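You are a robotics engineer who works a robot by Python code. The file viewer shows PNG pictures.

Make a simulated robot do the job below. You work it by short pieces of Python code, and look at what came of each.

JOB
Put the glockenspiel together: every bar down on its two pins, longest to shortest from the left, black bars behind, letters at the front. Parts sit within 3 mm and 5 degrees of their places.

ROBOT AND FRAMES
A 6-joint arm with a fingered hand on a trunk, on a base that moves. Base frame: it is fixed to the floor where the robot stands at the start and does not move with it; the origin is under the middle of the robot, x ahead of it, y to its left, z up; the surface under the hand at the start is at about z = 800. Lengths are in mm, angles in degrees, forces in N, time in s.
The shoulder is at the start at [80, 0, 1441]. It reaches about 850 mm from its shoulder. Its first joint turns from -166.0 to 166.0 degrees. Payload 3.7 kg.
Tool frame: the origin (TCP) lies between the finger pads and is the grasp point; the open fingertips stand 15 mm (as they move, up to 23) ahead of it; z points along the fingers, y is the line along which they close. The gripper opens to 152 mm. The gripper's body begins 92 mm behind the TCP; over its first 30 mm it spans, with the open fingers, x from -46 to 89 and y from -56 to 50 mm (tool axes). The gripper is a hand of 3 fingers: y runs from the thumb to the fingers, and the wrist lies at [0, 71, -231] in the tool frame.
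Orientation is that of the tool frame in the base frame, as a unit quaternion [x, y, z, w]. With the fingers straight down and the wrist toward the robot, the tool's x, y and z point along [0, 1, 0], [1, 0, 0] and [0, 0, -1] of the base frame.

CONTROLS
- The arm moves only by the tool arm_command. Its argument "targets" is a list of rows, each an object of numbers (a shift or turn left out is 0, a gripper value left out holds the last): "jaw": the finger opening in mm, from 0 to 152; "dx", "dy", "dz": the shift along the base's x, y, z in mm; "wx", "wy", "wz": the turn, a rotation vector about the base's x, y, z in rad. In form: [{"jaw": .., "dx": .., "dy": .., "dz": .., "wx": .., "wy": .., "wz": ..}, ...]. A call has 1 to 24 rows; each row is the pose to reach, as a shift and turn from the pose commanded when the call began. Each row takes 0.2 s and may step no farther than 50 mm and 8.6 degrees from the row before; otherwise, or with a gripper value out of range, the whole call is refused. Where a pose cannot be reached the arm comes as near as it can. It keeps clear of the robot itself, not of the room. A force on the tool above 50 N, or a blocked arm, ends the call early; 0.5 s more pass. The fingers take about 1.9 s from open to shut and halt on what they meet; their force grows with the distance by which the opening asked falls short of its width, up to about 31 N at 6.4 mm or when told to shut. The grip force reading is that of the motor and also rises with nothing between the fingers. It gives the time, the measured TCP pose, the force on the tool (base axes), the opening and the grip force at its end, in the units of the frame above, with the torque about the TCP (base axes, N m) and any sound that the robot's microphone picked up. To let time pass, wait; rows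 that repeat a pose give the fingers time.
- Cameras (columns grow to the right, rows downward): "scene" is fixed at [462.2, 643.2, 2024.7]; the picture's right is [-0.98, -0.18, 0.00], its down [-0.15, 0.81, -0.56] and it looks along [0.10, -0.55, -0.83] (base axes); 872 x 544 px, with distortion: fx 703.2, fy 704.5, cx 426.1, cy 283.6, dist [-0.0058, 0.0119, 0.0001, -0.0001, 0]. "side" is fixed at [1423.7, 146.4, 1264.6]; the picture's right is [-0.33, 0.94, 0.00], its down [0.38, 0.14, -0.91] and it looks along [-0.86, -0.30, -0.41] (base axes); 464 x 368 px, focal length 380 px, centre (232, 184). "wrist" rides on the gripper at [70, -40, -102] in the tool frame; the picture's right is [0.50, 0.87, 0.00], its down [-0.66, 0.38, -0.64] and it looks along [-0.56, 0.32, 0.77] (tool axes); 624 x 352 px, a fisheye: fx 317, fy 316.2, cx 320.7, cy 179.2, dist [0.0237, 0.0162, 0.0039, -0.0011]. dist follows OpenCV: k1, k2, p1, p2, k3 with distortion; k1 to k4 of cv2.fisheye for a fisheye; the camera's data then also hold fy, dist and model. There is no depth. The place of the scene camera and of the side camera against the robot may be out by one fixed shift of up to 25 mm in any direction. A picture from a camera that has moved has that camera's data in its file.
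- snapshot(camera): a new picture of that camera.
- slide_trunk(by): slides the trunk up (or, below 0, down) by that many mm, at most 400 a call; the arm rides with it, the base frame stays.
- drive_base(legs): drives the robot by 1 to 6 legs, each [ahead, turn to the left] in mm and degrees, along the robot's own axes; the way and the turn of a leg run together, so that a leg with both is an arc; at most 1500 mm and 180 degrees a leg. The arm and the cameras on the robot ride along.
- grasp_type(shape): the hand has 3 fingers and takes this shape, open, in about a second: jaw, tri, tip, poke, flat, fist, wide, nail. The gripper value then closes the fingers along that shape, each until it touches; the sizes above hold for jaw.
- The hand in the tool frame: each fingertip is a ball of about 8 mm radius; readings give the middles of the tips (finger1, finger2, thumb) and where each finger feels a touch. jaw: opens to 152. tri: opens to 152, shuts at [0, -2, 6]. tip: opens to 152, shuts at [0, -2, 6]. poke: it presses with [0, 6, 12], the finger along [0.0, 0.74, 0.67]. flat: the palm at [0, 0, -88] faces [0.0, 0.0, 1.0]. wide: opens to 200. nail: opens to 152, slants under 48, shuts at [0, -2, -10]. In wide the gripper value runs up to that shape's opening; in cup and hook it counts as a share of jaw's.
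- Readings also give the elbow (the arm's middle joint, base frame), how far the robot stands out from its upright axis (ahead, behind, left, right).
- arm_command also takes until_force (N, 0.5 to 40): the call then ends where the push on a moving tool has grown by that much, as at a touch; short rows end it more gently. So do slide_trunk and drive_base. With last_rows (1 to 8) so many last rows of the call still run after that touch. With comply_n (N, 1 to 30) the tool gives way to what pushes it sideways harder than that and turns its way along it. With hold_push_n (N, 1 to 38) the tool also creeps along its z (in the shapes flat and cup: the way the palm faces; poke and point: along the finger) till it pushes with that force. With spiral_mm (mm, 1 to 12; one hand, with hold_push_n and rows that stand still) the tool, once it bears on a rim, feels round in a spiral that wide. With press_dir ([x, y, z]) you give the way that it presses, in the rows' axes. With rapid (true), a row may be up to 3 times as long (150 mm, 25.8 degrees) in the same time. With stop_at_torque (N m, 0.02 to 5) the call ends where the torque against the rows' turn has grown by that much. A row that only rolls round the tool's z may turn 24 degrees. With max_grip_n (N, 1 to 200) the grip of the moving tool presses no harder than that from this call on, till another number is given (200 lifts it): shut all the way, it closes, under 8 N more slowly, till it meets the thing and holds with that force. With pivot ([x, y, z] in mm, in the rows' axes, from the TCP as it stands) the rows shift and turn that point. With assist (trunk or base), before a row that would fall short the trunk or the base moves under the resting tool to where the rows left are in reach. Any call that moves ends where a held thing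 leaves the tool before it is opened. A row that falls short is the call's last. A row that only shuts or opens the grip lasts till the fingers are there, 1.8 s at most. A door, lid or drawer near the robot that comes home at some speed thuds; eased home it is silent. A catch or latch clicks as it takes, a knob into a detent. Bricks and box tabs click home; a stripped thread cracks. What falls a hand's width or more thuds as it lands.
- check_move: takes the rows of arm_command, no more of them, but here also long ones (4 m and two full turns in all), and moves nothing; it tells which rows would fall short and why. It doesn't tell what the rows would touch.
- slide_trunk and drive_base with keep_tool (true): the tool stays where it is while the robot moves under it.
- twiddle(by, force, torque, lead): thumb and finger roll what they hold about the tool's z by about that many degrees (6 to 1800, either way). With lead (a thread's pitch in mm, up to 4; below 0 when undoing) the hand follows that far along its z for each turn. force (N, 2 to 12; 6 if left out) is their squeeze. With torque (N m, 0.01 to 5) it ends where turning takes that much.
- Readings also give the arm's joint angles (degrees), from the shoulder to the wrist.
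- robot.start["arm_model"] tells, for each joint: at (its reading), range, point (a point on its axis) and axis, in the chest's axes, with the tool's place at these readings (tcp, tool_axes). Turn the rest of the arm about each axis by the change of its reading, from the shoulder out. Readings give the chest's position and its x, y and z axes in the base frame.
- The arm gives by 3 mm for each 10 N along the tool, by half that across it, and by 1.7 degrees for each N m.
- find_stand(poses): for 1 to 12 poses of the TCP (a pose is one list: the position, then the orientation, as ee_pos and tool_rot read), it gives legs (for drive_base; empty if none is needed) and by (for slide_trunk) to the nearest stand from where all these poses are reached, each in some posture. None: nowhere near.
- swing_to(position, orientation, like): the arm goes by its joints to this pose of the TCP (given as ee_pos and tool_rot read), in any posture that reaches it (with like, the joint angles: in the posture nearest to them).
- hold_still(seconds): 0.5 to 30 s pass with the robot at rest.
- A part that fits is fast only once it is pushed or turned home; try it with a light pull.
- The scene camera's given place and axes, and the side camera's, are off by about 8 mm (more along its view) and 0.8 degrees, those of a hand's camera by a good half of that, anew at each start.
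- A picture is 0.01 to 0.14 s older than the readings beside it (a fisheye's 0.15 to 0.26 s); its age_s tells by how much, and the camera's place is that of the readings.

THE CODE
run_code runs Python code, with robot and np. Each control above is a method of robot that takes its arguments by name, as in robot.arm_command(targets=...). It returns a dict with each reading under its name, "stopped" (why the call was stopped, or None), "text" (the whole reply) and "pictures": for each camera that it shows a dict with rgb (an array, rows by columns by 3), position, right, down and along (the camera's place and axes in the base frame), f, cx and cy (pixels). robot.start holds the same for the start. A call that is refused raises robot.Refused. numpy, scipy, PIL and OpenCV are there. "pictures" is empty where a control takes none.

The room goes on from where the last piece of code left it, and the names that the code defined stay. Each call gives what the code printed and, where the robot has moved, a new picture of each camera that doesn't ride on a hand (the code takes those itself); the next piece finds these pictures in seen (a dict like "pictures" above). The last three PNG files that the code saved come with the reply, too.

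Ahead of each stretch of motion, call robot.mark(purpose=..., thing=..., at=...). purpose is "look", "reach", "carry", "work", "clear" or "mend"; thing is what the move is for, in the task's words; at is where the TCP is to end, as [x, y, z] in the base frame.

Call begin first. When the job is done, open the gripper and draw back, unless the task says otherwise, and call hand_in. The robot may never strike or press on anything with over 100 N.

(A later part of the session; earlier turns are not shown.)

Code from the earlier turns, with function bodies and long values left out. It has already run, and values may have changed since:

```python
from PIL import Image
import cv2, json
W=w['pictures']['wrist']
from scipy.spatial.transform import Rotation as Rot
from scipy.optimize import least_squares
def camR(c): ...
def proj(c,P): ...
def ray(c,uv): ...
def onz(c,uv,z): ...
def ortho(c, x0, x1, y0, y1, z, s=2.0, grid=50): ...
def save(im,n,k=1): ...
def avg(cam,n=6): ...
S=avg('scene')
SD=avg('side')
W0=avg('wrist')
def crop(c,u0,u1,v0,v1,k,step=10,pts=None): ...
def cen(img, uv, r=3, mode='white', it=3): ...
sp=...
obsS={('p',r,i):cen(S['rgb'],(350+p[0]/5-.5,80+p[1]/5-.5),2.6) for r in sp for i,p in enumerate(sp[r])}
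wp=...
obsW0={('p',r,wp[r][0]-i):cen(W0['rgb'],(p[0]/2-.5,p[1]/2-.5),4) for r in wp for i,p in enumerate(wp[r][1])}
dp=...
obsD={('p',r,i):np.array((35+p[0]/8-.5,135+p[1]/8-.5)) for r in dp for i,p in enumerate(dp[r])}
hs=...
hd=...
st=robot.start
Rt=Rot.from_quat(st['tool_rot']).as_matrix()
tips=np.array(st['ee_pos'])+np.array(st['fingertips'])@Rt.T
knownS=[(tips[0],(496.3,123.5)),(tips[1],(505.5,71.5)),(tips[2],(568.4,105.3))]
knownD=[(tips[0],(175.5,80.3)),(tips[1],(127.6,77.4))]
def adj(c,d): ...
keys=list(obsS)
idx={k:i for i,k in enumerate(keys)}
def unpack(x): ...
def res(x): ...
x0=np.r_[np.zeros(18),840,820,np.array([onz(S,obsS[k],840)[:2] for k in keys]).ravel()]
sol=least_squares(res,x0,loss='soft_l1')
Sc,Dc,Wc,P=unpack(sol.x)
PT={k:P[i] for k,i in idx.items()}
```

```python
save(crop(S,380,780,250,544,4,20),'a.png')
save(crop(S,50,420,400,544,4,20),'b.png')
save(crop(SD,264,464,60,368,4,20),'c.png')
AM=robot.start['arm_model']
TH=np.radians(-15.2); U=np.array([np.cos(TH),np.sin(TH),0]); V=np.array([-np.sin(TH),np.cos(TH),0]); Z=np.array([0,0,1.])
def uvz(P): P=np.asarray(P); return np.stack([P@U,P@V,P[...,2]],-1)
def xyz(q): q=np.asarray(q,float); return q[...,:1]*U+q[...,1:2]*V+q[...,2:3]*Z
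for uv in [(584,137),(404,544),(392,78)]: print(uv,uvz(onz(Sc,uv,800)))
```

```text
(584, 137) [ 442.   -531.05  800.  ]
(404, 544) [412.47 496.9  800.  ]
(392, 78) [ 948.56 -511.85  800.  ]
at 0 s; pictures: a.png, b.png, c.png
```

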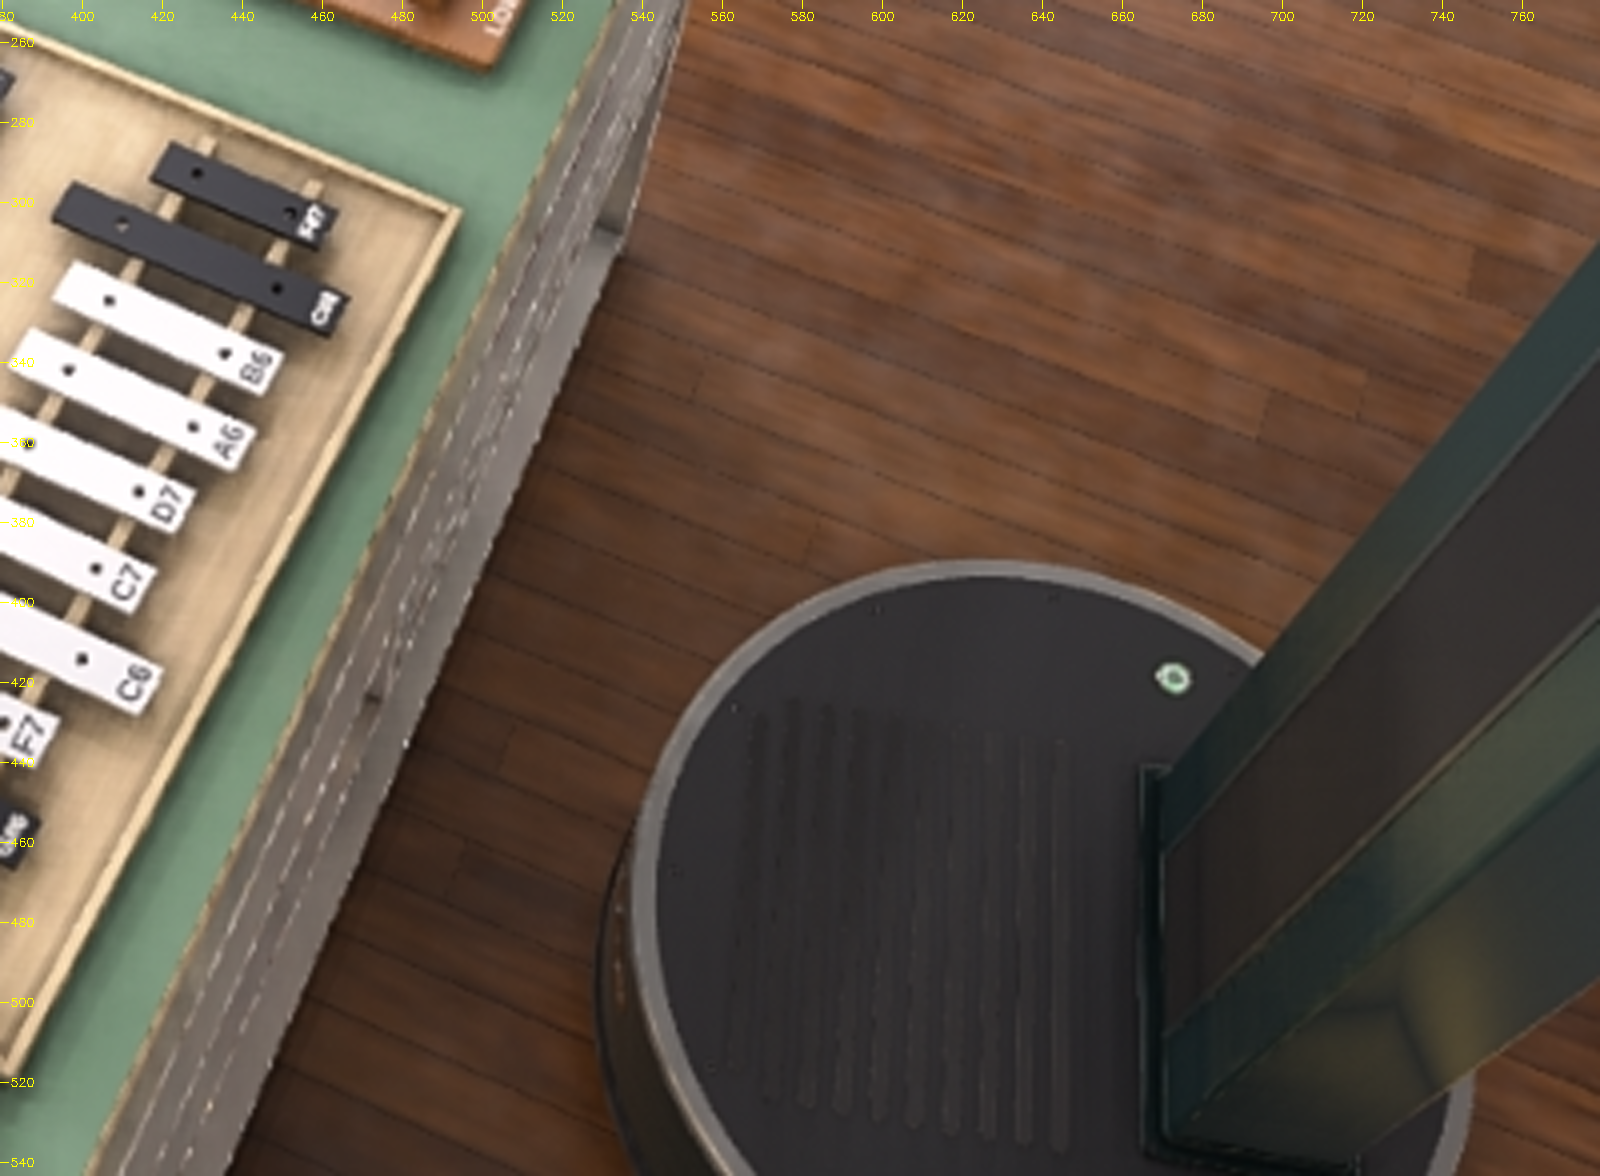

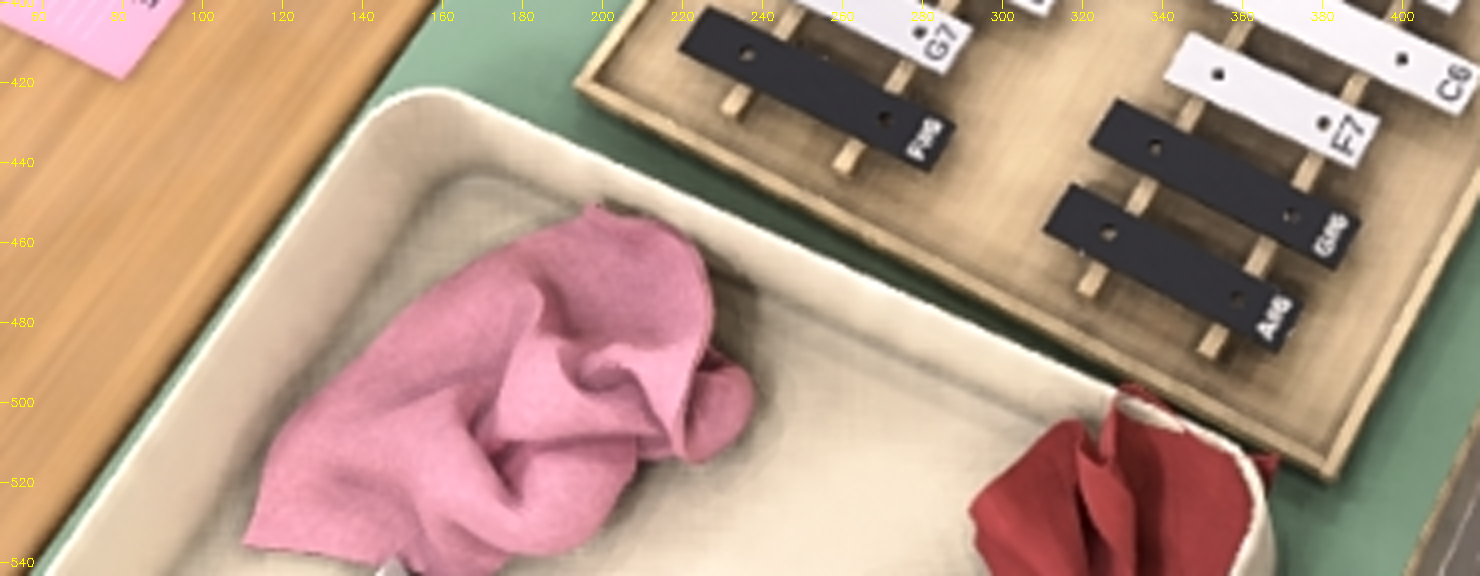

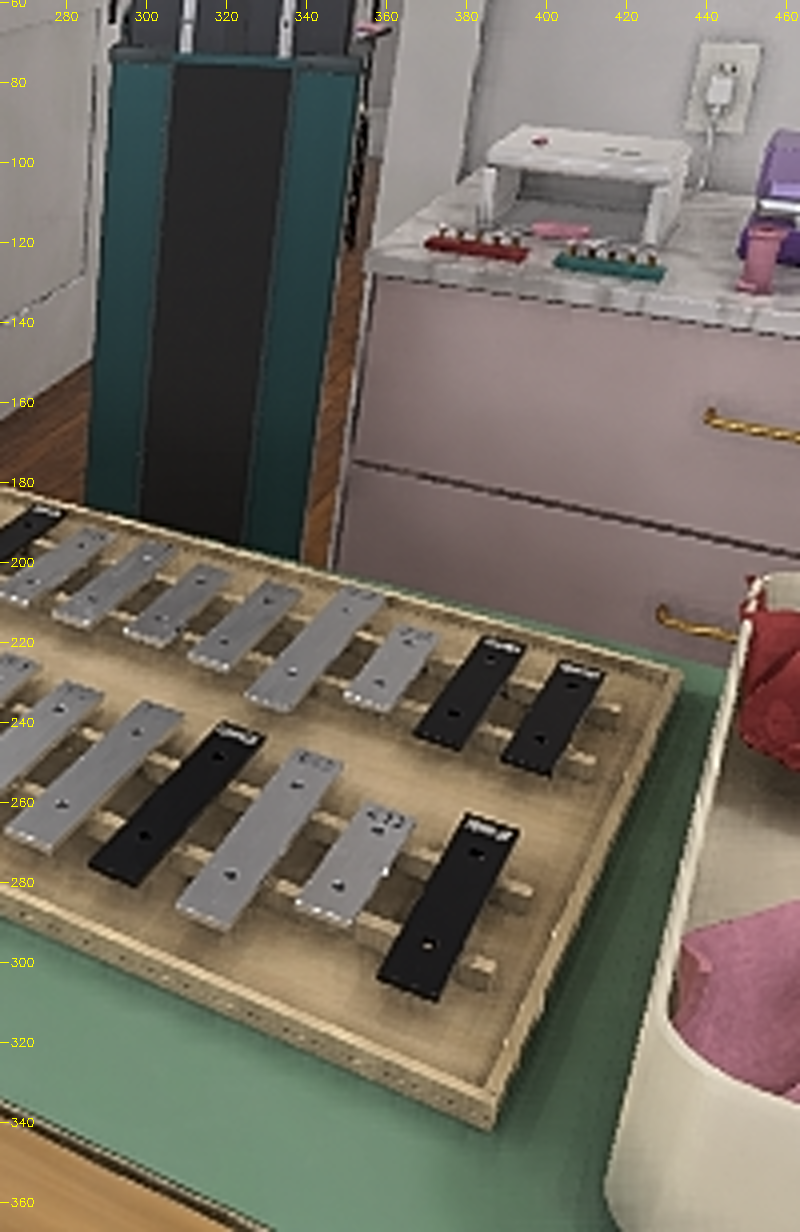

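```python
for z in (0,60,100):
  print(z,[uvz(onz(Sc,uv,z)).round() for uv in [(536,312),(437,543),(482,435),(549,255)]])
# base rim
pts=np.array([(538,476),(560,418),(627,389),(692,413),(748,520),(560,542)])
for z in (200,250,300,350,400):
    q=onz(Sc,pts,z)[:,:2]; s_=least_squares(lambda x:np.hypot(*(q-x[:2]).T)-x[2],[0,0,260]); print(z,s_.x)
print('skirt',[onz(Sc,(528,492),z) for z in (30,60,100)])
def tri(obs):
    A=np.zeros((3,3)); b=np.zeros(3)
    for c,uv in obs:
        d=ray(c,uv); M=np.eye(3)-np.outer(d,d); A+=M; b+=M@c['position']
    return np.linalg.solve(A,b)
for z in (860,880,900,920,940):
    print(z,uvz(onz(Sc,[(165,422),(330,496)],z)).round().tolist(),uvz(onz(Dc,[(430,310),(450,206)],z)).round().tolist())
JI=[0,1,3,4,5,6]
pt=np.array(AM['point'])[JI]; ax=np.array(AM['axis'])[JI]; q0=np.array(AM['at'])[JI]; lim=np.array(AM['range'])[JI]
ax=ax/np.linalg.norm(ax,axis=1,keepdims=True)
T0=np.array(AM['tool_axes']).T; p0=np.array(AM['tcp'])
def fk(q,full=False):
    R=np.eye(3); t=np.zeros(3); js=[]
    for i in range(6):
        js.append(R@pt[i]+t)
        Ri=Rot.from_rotvec(ax[i]*np.radians(q[i]-q0[i])).as_matrix()
        t=R@(pt[i]-Ri@pt[i])+t; R=R@Ri
    return (R@p0+t,R@T0,js) if full else (R@p0+t,R@T0)
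def ik(p,R,qi):
    def f(q):
        a,b=fk(q); return np.r_[a-p,Rot.from_matrix(b@R.T).as_rotvec()*200]
    s=least_squares(f,np.clip(qi,lim[:,0]+.01,lim[:,1]-.01),bounds=(lim[:,0],lim[:,1])); return s.x,np.linalg.norm(s.fun)
def toolR(yaw):  # tool x along the horizontal direction yaw (deg), z down
    a=np.radians(yaw); x=np.array([np.cos(a),np.sin(a),0]); z=np.array([0,0,-1.]); return np.c_[x,np.cross(z,x),z]
for yaw in (0,180):
  for dz in (-230,-300):
    print('yaw',yaw,'dz',dz); q=q0.copy(); q[2]=30
    for p in [(430,-400),(590,-200),(430,-100),(600,0),(430,150),(600,250),(430,400)]:
        pp=np.array([p[0],p[1]+(71 if yaw==0 else -71),dz]); q,e=ik(pp,toolR(yaw),q); print(p,q.round(),round(e,1),fk(q,True)[2][2].round())
```

```text
0 [array([ 438., -529.,    0.]), array([422., 289.,  -0.]), array([432., -52.,   0.]), array([ 479., -770.,    0.])]
60 [array([ 433., -491.,   60.]), array([418., 303.,  60.]), array([427., -28.,  60.]), array([ 473., -725.,   60.])]
100 [array([ 430., -465.,  100.]), array([415., 312., 100.]), array([424., -13., 100.]), array([ 469., -694.,  100.])]
200 [-18.77 -23.53 269.74]
250 [ -5.41  -4.9  262.26]
300 [  7.95  13.73 254.78]
350 [ 21.32  32.36 247.3 ]
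400 [ 34.68  50.99 239.82]
skirt [array([253.47,  -8.26,  30.  ]), array([256.66,   1.72,  60.  ]), array([260.91,  15.03, 100.  ])]
860 [[865.0, 507.0, 860.0], [547.0, 494.0, 860.0]] [[811.0, 517.0, 860.0], [431.0, 496.0, 860.0]]
880 [[854.0, 511.0, 880.0], [543.0, 499.0, 880.0]] [[838.0, 518.0, 880.0], [477.0, 498.0, 880.0]]
900 [[844.0, 515.0, 900.0], [538.0, 503.0, 900.0]] [[864.0, 518.0, 900.0], [523.0, 499.0, 900.0]]
920 [[834.0, 519.0, 920.0], [533.0, 508.0, 920.0]] [[890.0, 518.0, 920.0], [569.0, 501.0, 920.0]]
940 [[823.0, 524.0, 940.0], [528.0, 512.0, 940.0]] [[917.0, 519.0, 940.0], [615.0, 502.0, 940.0]]
yaw 0 dz -230
(430, -400) [  46.   86.    2.   30. -115.   59.] 80.8 [ 316. -248.   14.]
(590, -200) [  21.   89.    2.   39. -111.   77.] 36.3 [ 399. -124.   27.]
(430, -100) [  12.   83.    2.   41. -115.   97.] 167.6 [416. -69.  -5.]
(600, 0) [  -0.   89.    2.   41. -101.   95.] 53.9 [422.   1.  27.]
(430, 150) [ -24.   87.    2.   38. -103.  119.] 144.3 [393. 139.  18.]
(600, 250) [-26.  89.   2.  37. -78. 112.] 17.3 [388. 148.  31.]
(430, 400) [-49.  90.   2.  27. -72. 135.] 46.5 [305. 257.  34.]
yaw 0 dz -300
(430, -400) [  48.   80.    2.   28. -115.   51.] 54.9 [ 311. -252.  -24.]
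(590, -200) [  21.   82.    2.   38. -105.   72.] 33.2 [ 399. -125.  -14.]
(430, -100) [  14.   76.    2.   41. -115.   86.] 153.0 [409. -81. -51.]
(600, 0) [  0.  82.   2.  40. -95.  90.] 50.8 [423.   0. -15.]
(430, 150) [-23.  79.   2.  38. -97. 114.] 139.4 [394. 134. -30.]
(600, 250) [-26.  83.   2.  38. -73. 108.] 14.8 [389. 149. -10.]
(430, 400) [-49.  83.   2.  29. -66. 131.] 44.2 [307. 258.  -8.]
yaw 180 dz -230
(430, -400) [  49.   59.   72.  -25.  -98. -150.] 0.0 [ 285. -234. -144.]
(590, -200) [  21.   62.   65.  -38. -106. -129.] 0.0 [ 376. -116. -129.]
(430, -100) [  10.   32.  124.  -61. -115. -151.] 63.8 [ 286.  -35. -272.]
(600, 0) [  -1.   57.   72.  -49. -115. -121.] 29.8 [ 386.    4. -154.]
(430, 150) [ -34.   29.  126.  -87. -115. -137.] 120.9 [ 240.  109. -283.]
(600, 250) [ -26.   89.    2.  -38. -110.  -72.] 17.6 [388. 148.  29.]
(430, 400) [ -46.   87.    2.  -30. -115.  -59.] 81.0 [316. 249.  14.]
yaw 180 dz -300
(430, -400) [  49.   53.   70.  -25.  -90. -146.] 0.0 [ 272. -220. -180.]
(590, -200) [  21.   56.   63.  -37.  -99. -124.] 0.0 [ 361. -110. -164.]
(430, -100) [  14.   25.  121.  -49. -115. -141.] 36.3 [ 250.  -42. -295.]
(600, 0) [   0.   50.   74.  -46. -115. -114.] 4.0 [ 365.    0. -190.]
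(430, 150) [ -27.   17.  124.  -64. -115. -117.] 106.9 [ 197.   61. -317.]
(600, 250) [ -26.   71.   28.  -40. -115.  -77.] 14.2 [381. 144. -78.]
(430, 400) [ -47.   80.    2.  -28. -115.  -51.] 55.1 [311. 253. -24.]
at 0 s; pictures: none, as the robot has not moved
```

```python
# closed form IK (elbow-down branch)
Wp=pt[4]; sh=np.array([80.,0,0])
def rz(a): c,s=np.cos(a),np.sin(a); return np.array([[c,-s,0],[s,c,0],[0,0,1]])
Rb=rz(np.radians(q0[0]))
e_=Rb@(pt[2]-sh); w_=Rb@(Wp-sh); f_=Rb@ax[3]
L1=np.hypot(e_[0],e_[2]); L2=np.hypot(*(w_-e_)[[0,2]])
a1=np.arctan2(e_[2],e_[0]); a2=np.arctan2((w_-e_)[2],(w_-e_)[0]); af=np.arctan2(f_[2],f_[0])
print(L1,L2,np.degrees([a1,a2,af]),w_)
wt=T0.T@(Wp-p0); j7t=T0.T@ax[5]
def quick(p,R):
    w=p+R@wt-sh; r=np.hypot(w[0],w[1]); D=np.hypot(r,w[2]); az=np.arctan2(w[1],w[0])
    if D>L1+L2-1e-3: return D,-999,0
    b=np.arccos((L2*L2+D*D-L1*L1)/(2*L2*D)); e=np.arctan2(w[2],r)+b+af-a2
    f=np.array([np.cos(e)*np.cos(az),np.cos(e)*np.sin(az),np.sin(e)])
    return D,-np.degrees(np.arccos(f@(R@j7t))),w[2]-L2*np.sin(e-af+a2)
white=['C6','D6','E6','F6','G6','A6','B6','C7','D7','E7','F7','G7']; black=['C#6','D#6','F#6','G#6','A#6','C#7','D#7','F#7']
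slot={n:(0,i) for i,n in enumerate(white)}; slot.update({n:(2,i) for i,n in enumerate(black)})
pick0={n:(PT[('h',n,0)]+PT[('h',n,1)])/2 for n in slot}
place0={n:(PT[('p',r,i)]+PT[('p',r+1,i)])/2 for n,(r,i) in slot.items()}
def okat(stand,P,flip,zs):
    u,v,hd,zc=stand; c=xyz([u,v,zc]); Rh=rz(np.radians(hd-15.2)); R=toolR(-15.2+180*flip)
    for z in zs:
        p=np.array([P[0],P[1],z])+R[:,1]*7
        D,j6,ez=quick(Rh.T@(p-c),Rh.T@R)
        if D>596 or j6<-112.5: return False
    return True
def cover(stand,flip):
    return {n for n in slot if okat(stand,pick0[n],flip,(829,865))},{n for n in slot if okat(stand,place0[n],flip,(850,880))}
for flip in (0,1):
  print('flip',flip)
  for v in range(-250,301,50):
    best=[]
    for zc in range(1080,1400,20):
        a,b=cover((130-0.028*v,v,0,zc),flip); best.append((len(a&b),zc,sorted(a&b)))
    al=set().union(*[set(b[2]) for b in best])
    print(v,max(best),'any:',sorted(al-set(max(best)[2])))
```

```text
342.92565292535784 264.0170488409873 [ -6.24 -17.43  -9.82] [ 592.78    0.04 -116.4 ]
flip 0
-250 (1, 1380, ['C#6']) any: []
-200 (1, 1380, ['C#6']) any: []
-150 (1, 1360, ['C#6']) any: []
-100 (1, 1340, ['C#6']) any: []
-50 (1, 1320, ['C#6']) any: []
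0 (0, 1380, []) any: []
50 (0, 1380, []) any: []
100 (0, 1380, []) any: []
150 (0, 1380, []) any: []
200 (0, 1380, []) any: []
250 (0, 1380, []) any: []
300 (0, 1380, []) any: []
flip 1
-250 (0, 1380, []) any: []
-200 (0, 1380, []) any: []
-150 (0, 1380, []) any: []
-100 (0, 1380, []) any: []
-50 (0, 1380, []) any: []
0 (1, 1240, ['E7']) any: []
50 (1, 1280, ['E7']) any: ['F6']
100 (2, 1280, ['E7', 'F6']) any: []
150 (2, 1260, ['F6', 'G6']) any: []
200 (3, 1260, ['E6', 'F6', 'G6']) any: []
250 (4, 1240, ['D6', 'E6', 'F6', 'G6']) any: []
300 (3, 1260, ['D6', 'E6', 'F6']) any: ['C6']
at 0 s; pictures: none, as the robot has not moved
```

```python
for zc in (1150,1200,1250,1300,1350,1400):
    print('chest',zc,' (tool x ahead; wrist to the right) columns y=700..-700')
    for x in range(700,249,-50):
        s=''
        for y in range(700,-701,-25):
            R=toolR(0); D,j6,ez=quick(np.array([x,y,840-zc]),R)
            s+='.' if D>600 else ('-' if j6<-114 else '#')
        print(x,s[:28]+'|'+s[28:])
print(robot.find_stand(poses=[[*pick0['C6'][:2],830,*Rot.from_matrix(toolR(-15.2)).as_quat()],[*place0['C6'][:2],850,*Rot.from_matrix(toolR(-15.2)).as_quat()]])['text'])
```

```text
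chest 1150  (tool x ahead; wrist to the right) columns y=700..-700
700 ............................|.............................
650 ...................#########|####.........................
600 ..............###########---|---------....................
550 ...........###########------|------------.................
500 .........###########--------|---------------..............
450 .......###########----------|----------------.............
400 ......###########-----------|------------------...........
350 ....############------------|-------------------..........
300 ....###########-------------|--------------------.........
250 ...###########--------------|--------------------.........
chest 1200  (tool x ahead; wrist to the right) columns y=700..-700
700 ............................|.............................
650 ....................########|###..........................
600 ...............#############|#-------.....................
550 ............#############---|------------.................
500 .........#############------|--------------...............
450 ........#############-------|----------------.............
400 ......##############--------|-----------------............
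350 .....##############---------|------------------...........
300 ....###############---------|-------------------..........
250 ...################---------|--------------------.........
chest 1250  (tool x ahead; wrist to the right) columns y=700..-700
700 ............................|.............................
650 ........................####|.............................
600 ................############|#######......................
550 .............###############|----------#..................
500 ..........###############---|-------------................
450 ........################----|---------------..............
400 .......################-----|-----------------............
350 .....##################-----|------------------...........
300 .....##################-----|-------------------..........
250 ....###################-----|--------------------.........
chest 1300  (tool x ahead; wrist to the right) columns y=700..-700
700 ............................|.............................
650 ............................|.............................
600 ..................##########|#####........................
550 ..............##############|#########....................
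500 ...........#################|#-----------.................
450 .........##################-|--------------...............
400 ........##################--|----------------.............
350 ......####################--|-----------------............
300 .....#####################--|------------------...........
250 .....#####################--|-------------------..........
chest 1350  (tool x ahead; wrist to the right) columns y=700..-700
700 ............................|.............................
650 ............................|.............................
600 .....................#######|##...........................
550 ................############|########.....................
500 .............###############|###########..................
450 ..........##################|###---------#................
400 .........###################|#-------------#..............
350 .......#####################|----------------.............
300 ......######################|-----------------............
250 ......#####################-|------------------...........
chest 1400  (tool x ahead; wrist to the right) columns y=700..-700
700 ............................|.............................
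650 ............................|.............................
600 ............................|.............................
550 ...................#########|#####........................
500 ...............#############|#########....................
450 ............################|###########..................
400 ..........##################|#####------##................
350 .........###################|###-----------#..............
300 ........####################|##-------------#.............
250 .......#####################|#---------------#............
legs: [[0.0, -63.4], [167.7, 0.0], [0.0, 63.4]]
by: -100.0
at 0 s; pictures: scene, side
```

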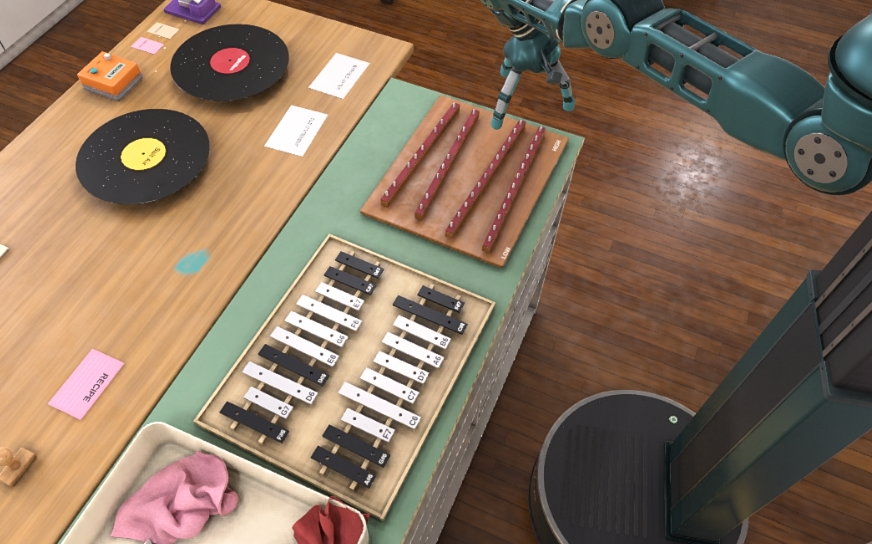

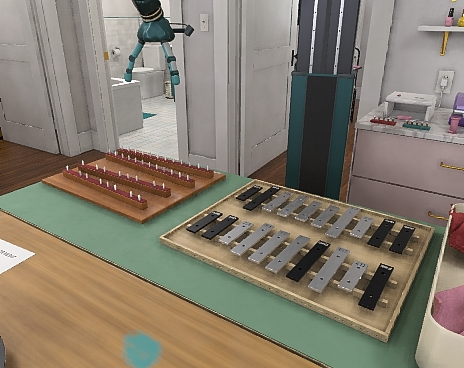

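```python
import time
q=onz(Sc,pts,255)[:,:2]; s_=least_squares(lambda x:np.hypot(*(q-x[:2]).T)-x[2],[0,0,260]); print(s_.x,s_.fun)
YAW=-75.2
def ikc(p,R):
    w=p+R@wt-sh; r=np.hypot(w[0],w[1]); D=np.hypot(r,w[2]); az=np.arctan2(w[1],w[0])
    if D>L1+L2-1e-3: return None,D
    el=np.arctan2(w[2],r)
    A1=el-np.arccos((L1*L1+D*D-L2*L2)/(2*L1*D)); A2=el+np.arccos((L2*L2+D*D-L1*L1)/(2*L2*D))
    q=q0.copy(); q[0]=-np.degrees(az); q[1]=q0[1]+np.degrees(A1-a1); q[2]=q0[2]+np.degrees(A2-A1-(a2-a1))
    R3=np.eye(3)
    for i in range(3): R3=R3@Rot.from_rotvec(ax[i]*np.radians(q[i]-q0[i])).as_matrix()
    M=R3.T@R@T0.T; a=M@ax[5]; f=ax[3]
    q[4]=-np.degrees(np.arccos(a@f))
    def ang(n,u,v): u=u-n*(n@u); v=v-n*(n@v); return np.degrees(np.arctan2(n@np.cross(u,v),u@v))
    q[3]=(q0[3]+ang(f,ax[5],a)+180)%360-180
    R5=Rot.from_rotvec(ax[3]*np.radians(q[3]-q0[3])).as_matrix()@Rot.from_rotvec(ax[4]*np.radians(q[4]-q0[4])).as_matrix()
    q[5]=(q0[5]+ang(ax[5],ax[4],R5.T@M@ax[4])+180)%360-180
    return q,D
qq,D=ikc(np.array([50,-450,-340.]),toolR(-150)); print(qq,D,fk(qq)[0])
HD=76.4
def chest(v,zc,u0=122): return xyz([u0-0.028*v,v,zc])
def okp(v,zc,P,zs,Dm=594):
    Rh=rz(np.radians(HD)); c=chest(v,zc); R=toolR(YAW)
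    for z in zs:
        q,D=ikc(Rh.T@(np.array([P[0],P[1],z])-6.7*V-c),Rh.T@R)
        if q is None or D>Dm or q[4]<-111 or not(0<q[5]<168): return False
    return True
vs=np.arange(-500,500,5)
for zc in (1140,1180,1220):
    print('zc',zc)
    for n in white+black:
        a=[v for v in vs if okp(v,zc,pick0[n],(832,880))]; b=[v for v in vs if okp(v,zc,place0[n],(852,885))]
        print('  ',n,'pick',(min(a),max(a),len(a)==(max(a)-min(a))//5+1) if a else None,'place',(min(b),max(b),len(b)==(max(b)-min(b))//5+1) if b else None)
```

```text
[ -4.07  -3.04 261.51] [ 0.12 -1.59  3.46 -2.79  0.78  0.02]
[  99.54   28.72  109.79   24.97 -104.23  154.21] 409.1590802910424 [  49.87 -449.95 -340.08]
zc 1140
   C6 pick None place (np.int64(105), np.int64(205), np.True_)
   D6 pick (np.int64(60), np.int64(355), np.True_) place (np.int64(75), np.int64(175), np.True_)
   E6 pick (np.int64(-40), np.int64(285), np.True_) place (np.int64(45), np.int64(140), np.True_)
   F6 pick (np.int64(-120), np.int64(220), np.True_) place (np.int64(15), np.int64(110), np.True_)
   G6 pick (np.int64(-80), np.int64(245), np.True_) place (np.int64(-15), np.int64(80), np.True_)
   A6 pick (np.int64(395), np.int64(495), np.True_) place (np.int64(-45), np.int64(50), np.True_)
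   B6 pick (np.int64(350), np.int64(455), np.True_) place (np.int64(-75), np.int64(20), np.True_)
   C7 pick (np.int64(455), np.int64(495), np.True_) place (np.int64(-105), np.int64(-10), np.True_)
   D7 pick (np.int64(425), np.int64(495), np.True_) place (np.int64(-130), np.int64(-45), np.True_)
   E7 pick (np.int64(-160), np.int64(180), np.True_) place (np.int64(-160), np.int64(-75), np.True_)
   F7 pick None place (np.int64(-190), np.int64(-105), np.True_)
   G7 pick (np.int64(95), np.int64(405), np.True_) place (np.int64(-220), np.int64(-135), np.True_)
   C#6 pick (np.int64(300), np.int64(410), np.True_) place (np.int64(-405), np.int64(-30), np.True_)
   D#6 pick (np.int64(0), np.int64(325), np.True_) place (np.int64(-435), np.int64(-60), np.True_)
   F#6 pick (np.int64(155), np.int64(425), np.True_) place (np.int64(-500), np.int64(-120), np.True_)
   G#6 pick None place (np.int64(-500), np.int64(-150), np.True_)
   A#6 pick None place (np.int64(-500), np.int64(-180), np.True_)
   C#7 pick (np.int64(-200), np.int64(140), np.True_) place (np.int64(-500), np.int64(-235), np.True_)
   D#7 pick (np.int64(-245), np.int64(100), np.True_) place (np.int64(-500), np.int64(-265), np.True_)
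   F#7 pick (np.int64(270), np.int64(370), np.True_) place (np.int64(-500), np.int64(-325), np.True_)
zc 1180
   C6 pick (np.int64(125), np.int64(495), np.False_) place (np.int64(-290), np.int64(195), np.False_)
   D6 pick (np.int64(85), np.int64(325), np.True_) place (np.int64(-320), np.int64(165), np.False_)
   E6 pick (np.int64(-15), np.int64(260), np.True_) place (np.int64(-350), np.int64(135), np.False_)
   F6 pick (np.int64(-125), np.int64(200), np.True_) place (np.int64(-385), np.int64(105), np.False_)
   G6 pick (np.int64(-65), np.int64(220), np.True_) place (np.int64(-415), np.int64(75), np.False_)
   A6 pick (np.int64(0), np.int64(485), np.False_) place (np.int64(-445), np.int64(45), np.False_)
   B6 pick (np.int64(-40), np.int64(445), np.False_) place (np.int64(-150), np.int64(10), np.True_)
   C7 pick (np.int64(80), np.int64(495), np.False_) place (np.int64(-175), np.int64(-20), np.True_)
   D7 pick (np.int64(40), np.int64(495), np.False_) place (np.int64(-205), np.int64(-50), np.True_)
   E7 pick (np.int64(-170), np.int64(160), np.True_) place (np.int64(-235), np.int64(-80), np.True_)
   F7 pick (np.int64(165), np.int64(495), np.False_) place (np.int64(-260), np.int64(-110), np.True_)
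   G7 pick (np.int64(120), np.int64(375), np.True_) place (np.int64(-290), np.int64(-145), np.True_)
   C#6 pick (np.int64(-85), np.int64(400), np.False_) place (np.int64(-415), np.int64(-45), np.True_)
   D#6 pick (np.int64(25), np.int64(300), np.True_) place (np.int64(-445), np.int64(-75), np.True_)
   F#6 pick (np.int64(185), np.int64(395), np.True_) place (np.int64(-500), np.int64(-135), np.True_)
   G#6 pick (np.int64(205), np.int64(495), np.True_) place (np.int64(-500), np.int64(-160), np.True_)
   A#6 pick (np.int64(250), np.int64(495), np.True_) place (np.int64(-500), np.int64(-190), np.True_)
   C#7 pick (np.int64(-210), np.int64(120), np.True_) place (np.int64(-500), np.int64(-250), np.True_)
   D#7 pick (np.int64(-255), np.int64(75), np.True_) place (np.int64(-500), np.int64(-280), np.True_)
   F#7 pick (np.int64(-125), np.int64(360), np.False_) place (np.int64(-500), np.int64(-340), np.True_)
zc 1220
   C6 pick (np.int64(105), np.int64(495), np.True_) place (np.int64(-310), np.int64(185), np.True_)
   D6 pick (np.int64(145), np.int64(265), np.True_) place (np.int64(-340), np.int64(155), np.True_)
   E6 pick (np.int64(30), np.int64(210), np.True_) place (np.int64(-375), np.int64(125), np.True_)
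   F6 pick (np.int64(-90), np.int64(160), np.True_) place (np.int64(-405), np.int64(95), np.True_)
   G6 pick (np.int64(-20), np.int64(175), np.True_) place (np.int64(-435), np.int64(65), np.True_)
   A6 pick (np.int64(-20), np.int64(475), np.True_) place (np.int64(-465), np.int64(30), np.True_)
   B6 pick (np.int64(-60), np.int64(430), np.True_) place (np.int64(-500), np.int64(0), np.True_)
   C7 pick (np.int64(60), np.int64(495), np.True_) place (np.int64(-500), np.int64(-30), np.True_)
   D7 pick (np.int64(20), np.int64(495), np.True_) place (np.int64(-500), np.int64(-60), np.True_)
   E7 pick (np.int64(-135), np.int64(125), np.True_) place (np.int64(-500), np.int64(-90), np.True_)
   F7 pick (np.int64(145), np.int64(495), np.True_) place (np.int64(-500), np.int64(-125), np.True_)
   G7 pick (np.int64(175), np.int64(325), np.True_) place (np.int64(-500), np.int64(-155), np.True_)
   C#6 pick (np.int64(-105), np.int64(385), np.True_) place (np.int64(-425), np.int64(-65), np.True_)
   D#6 pick (np.int64(75), np.int64(255), np.True_) place (np.int64(-455), np.int64(-95), np.True_)
   F#6 pick (np.int64(270), np.int64(310), np.True_) place (np.int64(-500), np.int64(-155), np.True_)
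   G#6 pick (np.int64(190), np.int64(495), np.True_) place (np.int64(-500), np.int64(-180), np.True_)
   A#6 pick (np.int64(230), np.int64(495), np.True_) place (np.int64(-500), np.int64(-210), np.True_)
   C#7 pick (np.int64(-180), np.int64(80), np.True_) place (np.int64(-500), np.int64(-270), np.True_)
   D#7 pick (np.int64(-225), np.int64(40), np.True_) place (np.int64(-500), np.int64(-300), np.True_)
   F#7 pick (np.int64(-145), np.int64(350), np.True_) place (np.int64(-500), np.int64(-355), np.True_)
at 0 s; pictures: none, as the robot has not moved
```

```python
ZC=1210
RT=toolR(YAW)
def brief(r):
    for k in ('stopped','clock','ee_pos','tool_rot','ft_force','gripper_width','grip_force','fingertips','joint angles','robot x, y, heading','chest position','stands out'):
        if k in r: print(' ',k,r[k])
Rh=rz(np.radians(HD)); c=chest(143,ZC)
hov=np.array([*pick0['C6'][:2],915])-6.7*V
prel=Rh.T@(hov-c); Rrel=Rh.T@RT
qq,D=ikc(prel,Rrel); print(prel,qq,D)
tp=np.array(robot.start['chest position'])+prel
robot.mark(purpose='reach',thing='bar C6',at=hov.tolist())
r=robot.swing_to(position=tp.tolist(),orientation=Rot.from_matrix(Rrel).as_quat().tolist(),like=[qq[0],qq[1],0,*qq[2:]])
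print(r['text'])
if r['stopped'] is None:
    r=robot.drive_base(legs=[[167,58]]); print(r['text'])
```

```text
[ 141.85 -445.28 -295.  ] [  85.78   32.96  114.81   16.24 -109.61  166.59] 389.5294678028453
clock: 4.6
ee_pos: [142.3, -446.5, 1145.5]
tool_rot: [-0.246, 0.969, 0.0, 0.0]
ft_force: [0.0, -0.1, 0.3]
wrist_torque: [0.0, -0.03, 0.04]
gripper_width: 152.0
grip_force: 0.0
shape: jaw
fingertips: [[72.2, 41.5, 6.3], [-72.8, 41.8, 5.5], [0.3, -85.0, 6.0]]
joint angles: [85.9, 33.2, 0.0, 114.5, 16.4, -109.6, 166.5]
elbow: [97.4, -217.1, 1174.9]
trunk travel left (down, up): [-801.0, 39.0]
robot x, y, heading: [-1.6, -0.3, 0.3]
stands out: [268.0, 268.0, 304.0, 543.0]
chest position: [-0.2, -0.9, 1441.0]
chest axes: [[1.0, 0.0, 0.0], [0.0, 1.0, 0.0002], [0.0, -0.0002, 1.0]]
clock: 7.5
ee_pos: [595.0, -24.1, 1146.8]
tool_rot: [-0.695, 0.719, 0.001, -0.001]
ft_force: [-0.4, 0.3, 0.5]
wrist_torque: [-0.06, -0.02, 0.04]
gripper_width: 152.0
grip_force: 0.0
shape: jaw
fingertips: [[72.2, 41.5, 6.3], [-72.8, 41.8, 5.5], [0.3, -85.0, 6.0]]
joint angles: [85.8, 33.2, 0.0, 114.5, 16.3, -109.7, 166.5]
elbow: [369.7, 49.9, 1174.3]
trunk travel left (down, up): [-802.0, 38.0]
robot x, y, heading: [136.7, 80.5, 59.5]
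stands out: [268.0, 268.0, 304.0, 542.0]
chest position: [138.6, 80.0, 1440.6]
chest axes: [[0.5064, 0.8623, -0.0011], [-0.8623, 0.5064, -0.0001], [0.0005, 0.001, 1.0]]
at 7 s; pictures: scene, side
```

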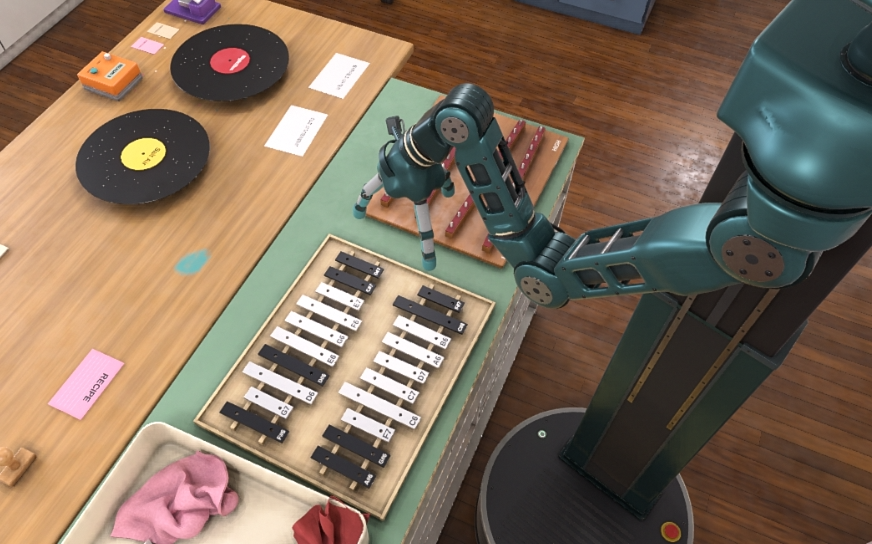

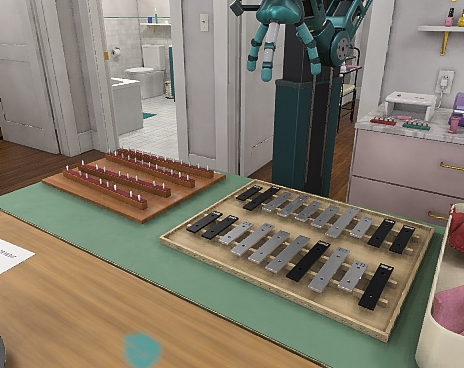

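```python
LOG=[]
def pose(r): return np.array(r['ee_pos'],float),Rot.from_quat(r['tool_rot']).as_matrix()
def wpic(r,tag,n=4):
    time.sleep(0.35)
    ps=[robot.snapshot(camera='wrist')['pictures']['wrist'] for i in range(n)]
    c=dict(ps[-1]); c['rgb']=np.clip(np.mean([p['rgb'] for p in ps],0)+.5,0,255).astype(np.uint8)
    c['tag']=tag; c['read']={k:v for k,v in r.items() if k not in('pictures','text')}; LOG.append(c); return c
last=r
c=wpic(r,'arc'); save(c['rgb'],'w.png',2)
S1=seen['scene']; save(crop(S1,420,620,380,544,6,20),'a.png')
print(c['position'],c['right'],c['down'],c['along'])
for z in (30,100,250): print(uvz(onz(Sc,[(477,515),(479,500)],z)))
```

```text
[ 634.2  -94.8 1248.5] [-0.88 -0.47  0.  ] [-0.36  0.68  0.65] [-0.31  0.57 -0.76]
[[351.54 179.92  30.  ]
 [362.78 139.41  30.  ]]
[[348.89 200.04 100.  ]
 [359.74 160.97 100.  ]]
[[343.22 243.16 250.  ]
 [353.21 207.16 250.  ]]
at 7 s; pictures: w.png, a.png
```

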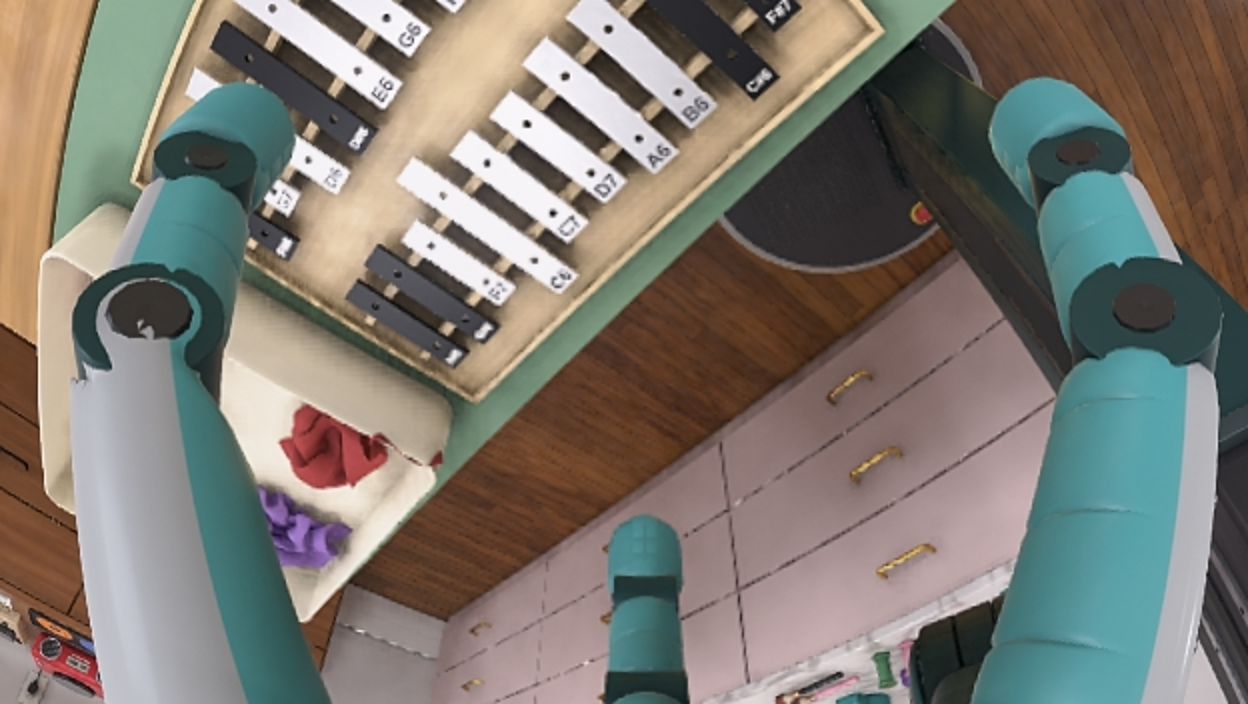

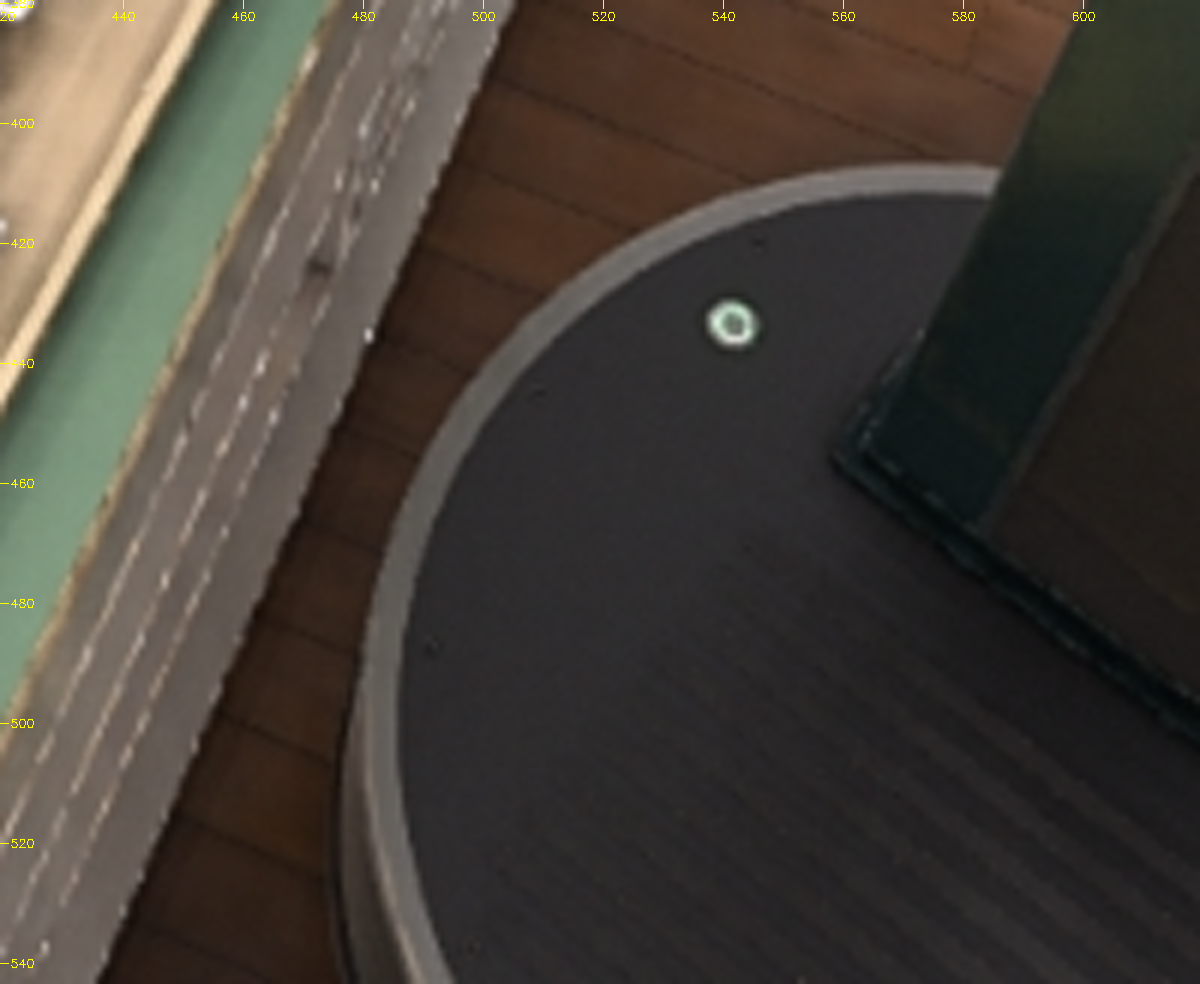

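```python
r=robot.drive_base(legs=[[33,16.8]]); brief(r)
c=wpic(r,'high'); save(c['rgb'],'w0.png',2)
if r['stopped'] is None:
    r=robot.slide_trunk(by=ZC-r['chest position'][2]); brief(r)
    c=wpic(r,'c6_915'); save(c['rgb'],'w.png',2)
last=r
```

```text
stopped None
  clock 9.0
  ee_pos [617.6, 137.7, 1146.2]
  tool_rot [0.791, -0.611, -0.002, 0.0]
  ft_force [0.8, 0.0, 0.3]
  gripper_width 152.0
  grip_force 0.0
  fingertips [[72.2, 41.5, 6.3], [-72.8, 41.8, 5.5], [0.3, -85.0, 6.0]]
  joint angles [85.9, 33.1, 0.0, 114.5, 16.4, -109.7, 166.4]
  robot x, y, heading [153.2, 108.2, 76.0]
  chest position [151.3, 106.8, 1441.1]
  stands out [268.0, 268.0, 304.0, 543.0]
  stopped None
  clock 12.4
  ee_pos [617.9, 139.4, 915.0]
  tool_rot [0.792, -0.611, -0.001, 0.0]
  ft_force [-0.4, 0.4, -0.3]
  gripper_width 152.0
  grip_force 0.0
  fingertips [[72.2, 41.5, 6.3], [-72.8, 41.8, 5.5], [0.3, -85.0, 6.0]]
  joint angles [85.9, 33.0, 0.0, 114.5, 16.4, -109.5, 166.4]
  robot x, y, heading [153.2, 108.2, 76.1]
  chest position [150.2, 108.2, 1211.4]
  stands out [268.0, 268.0, 304.0, 542.0]
at 12 s; pictures: scene, side, w0.png, w.png
```

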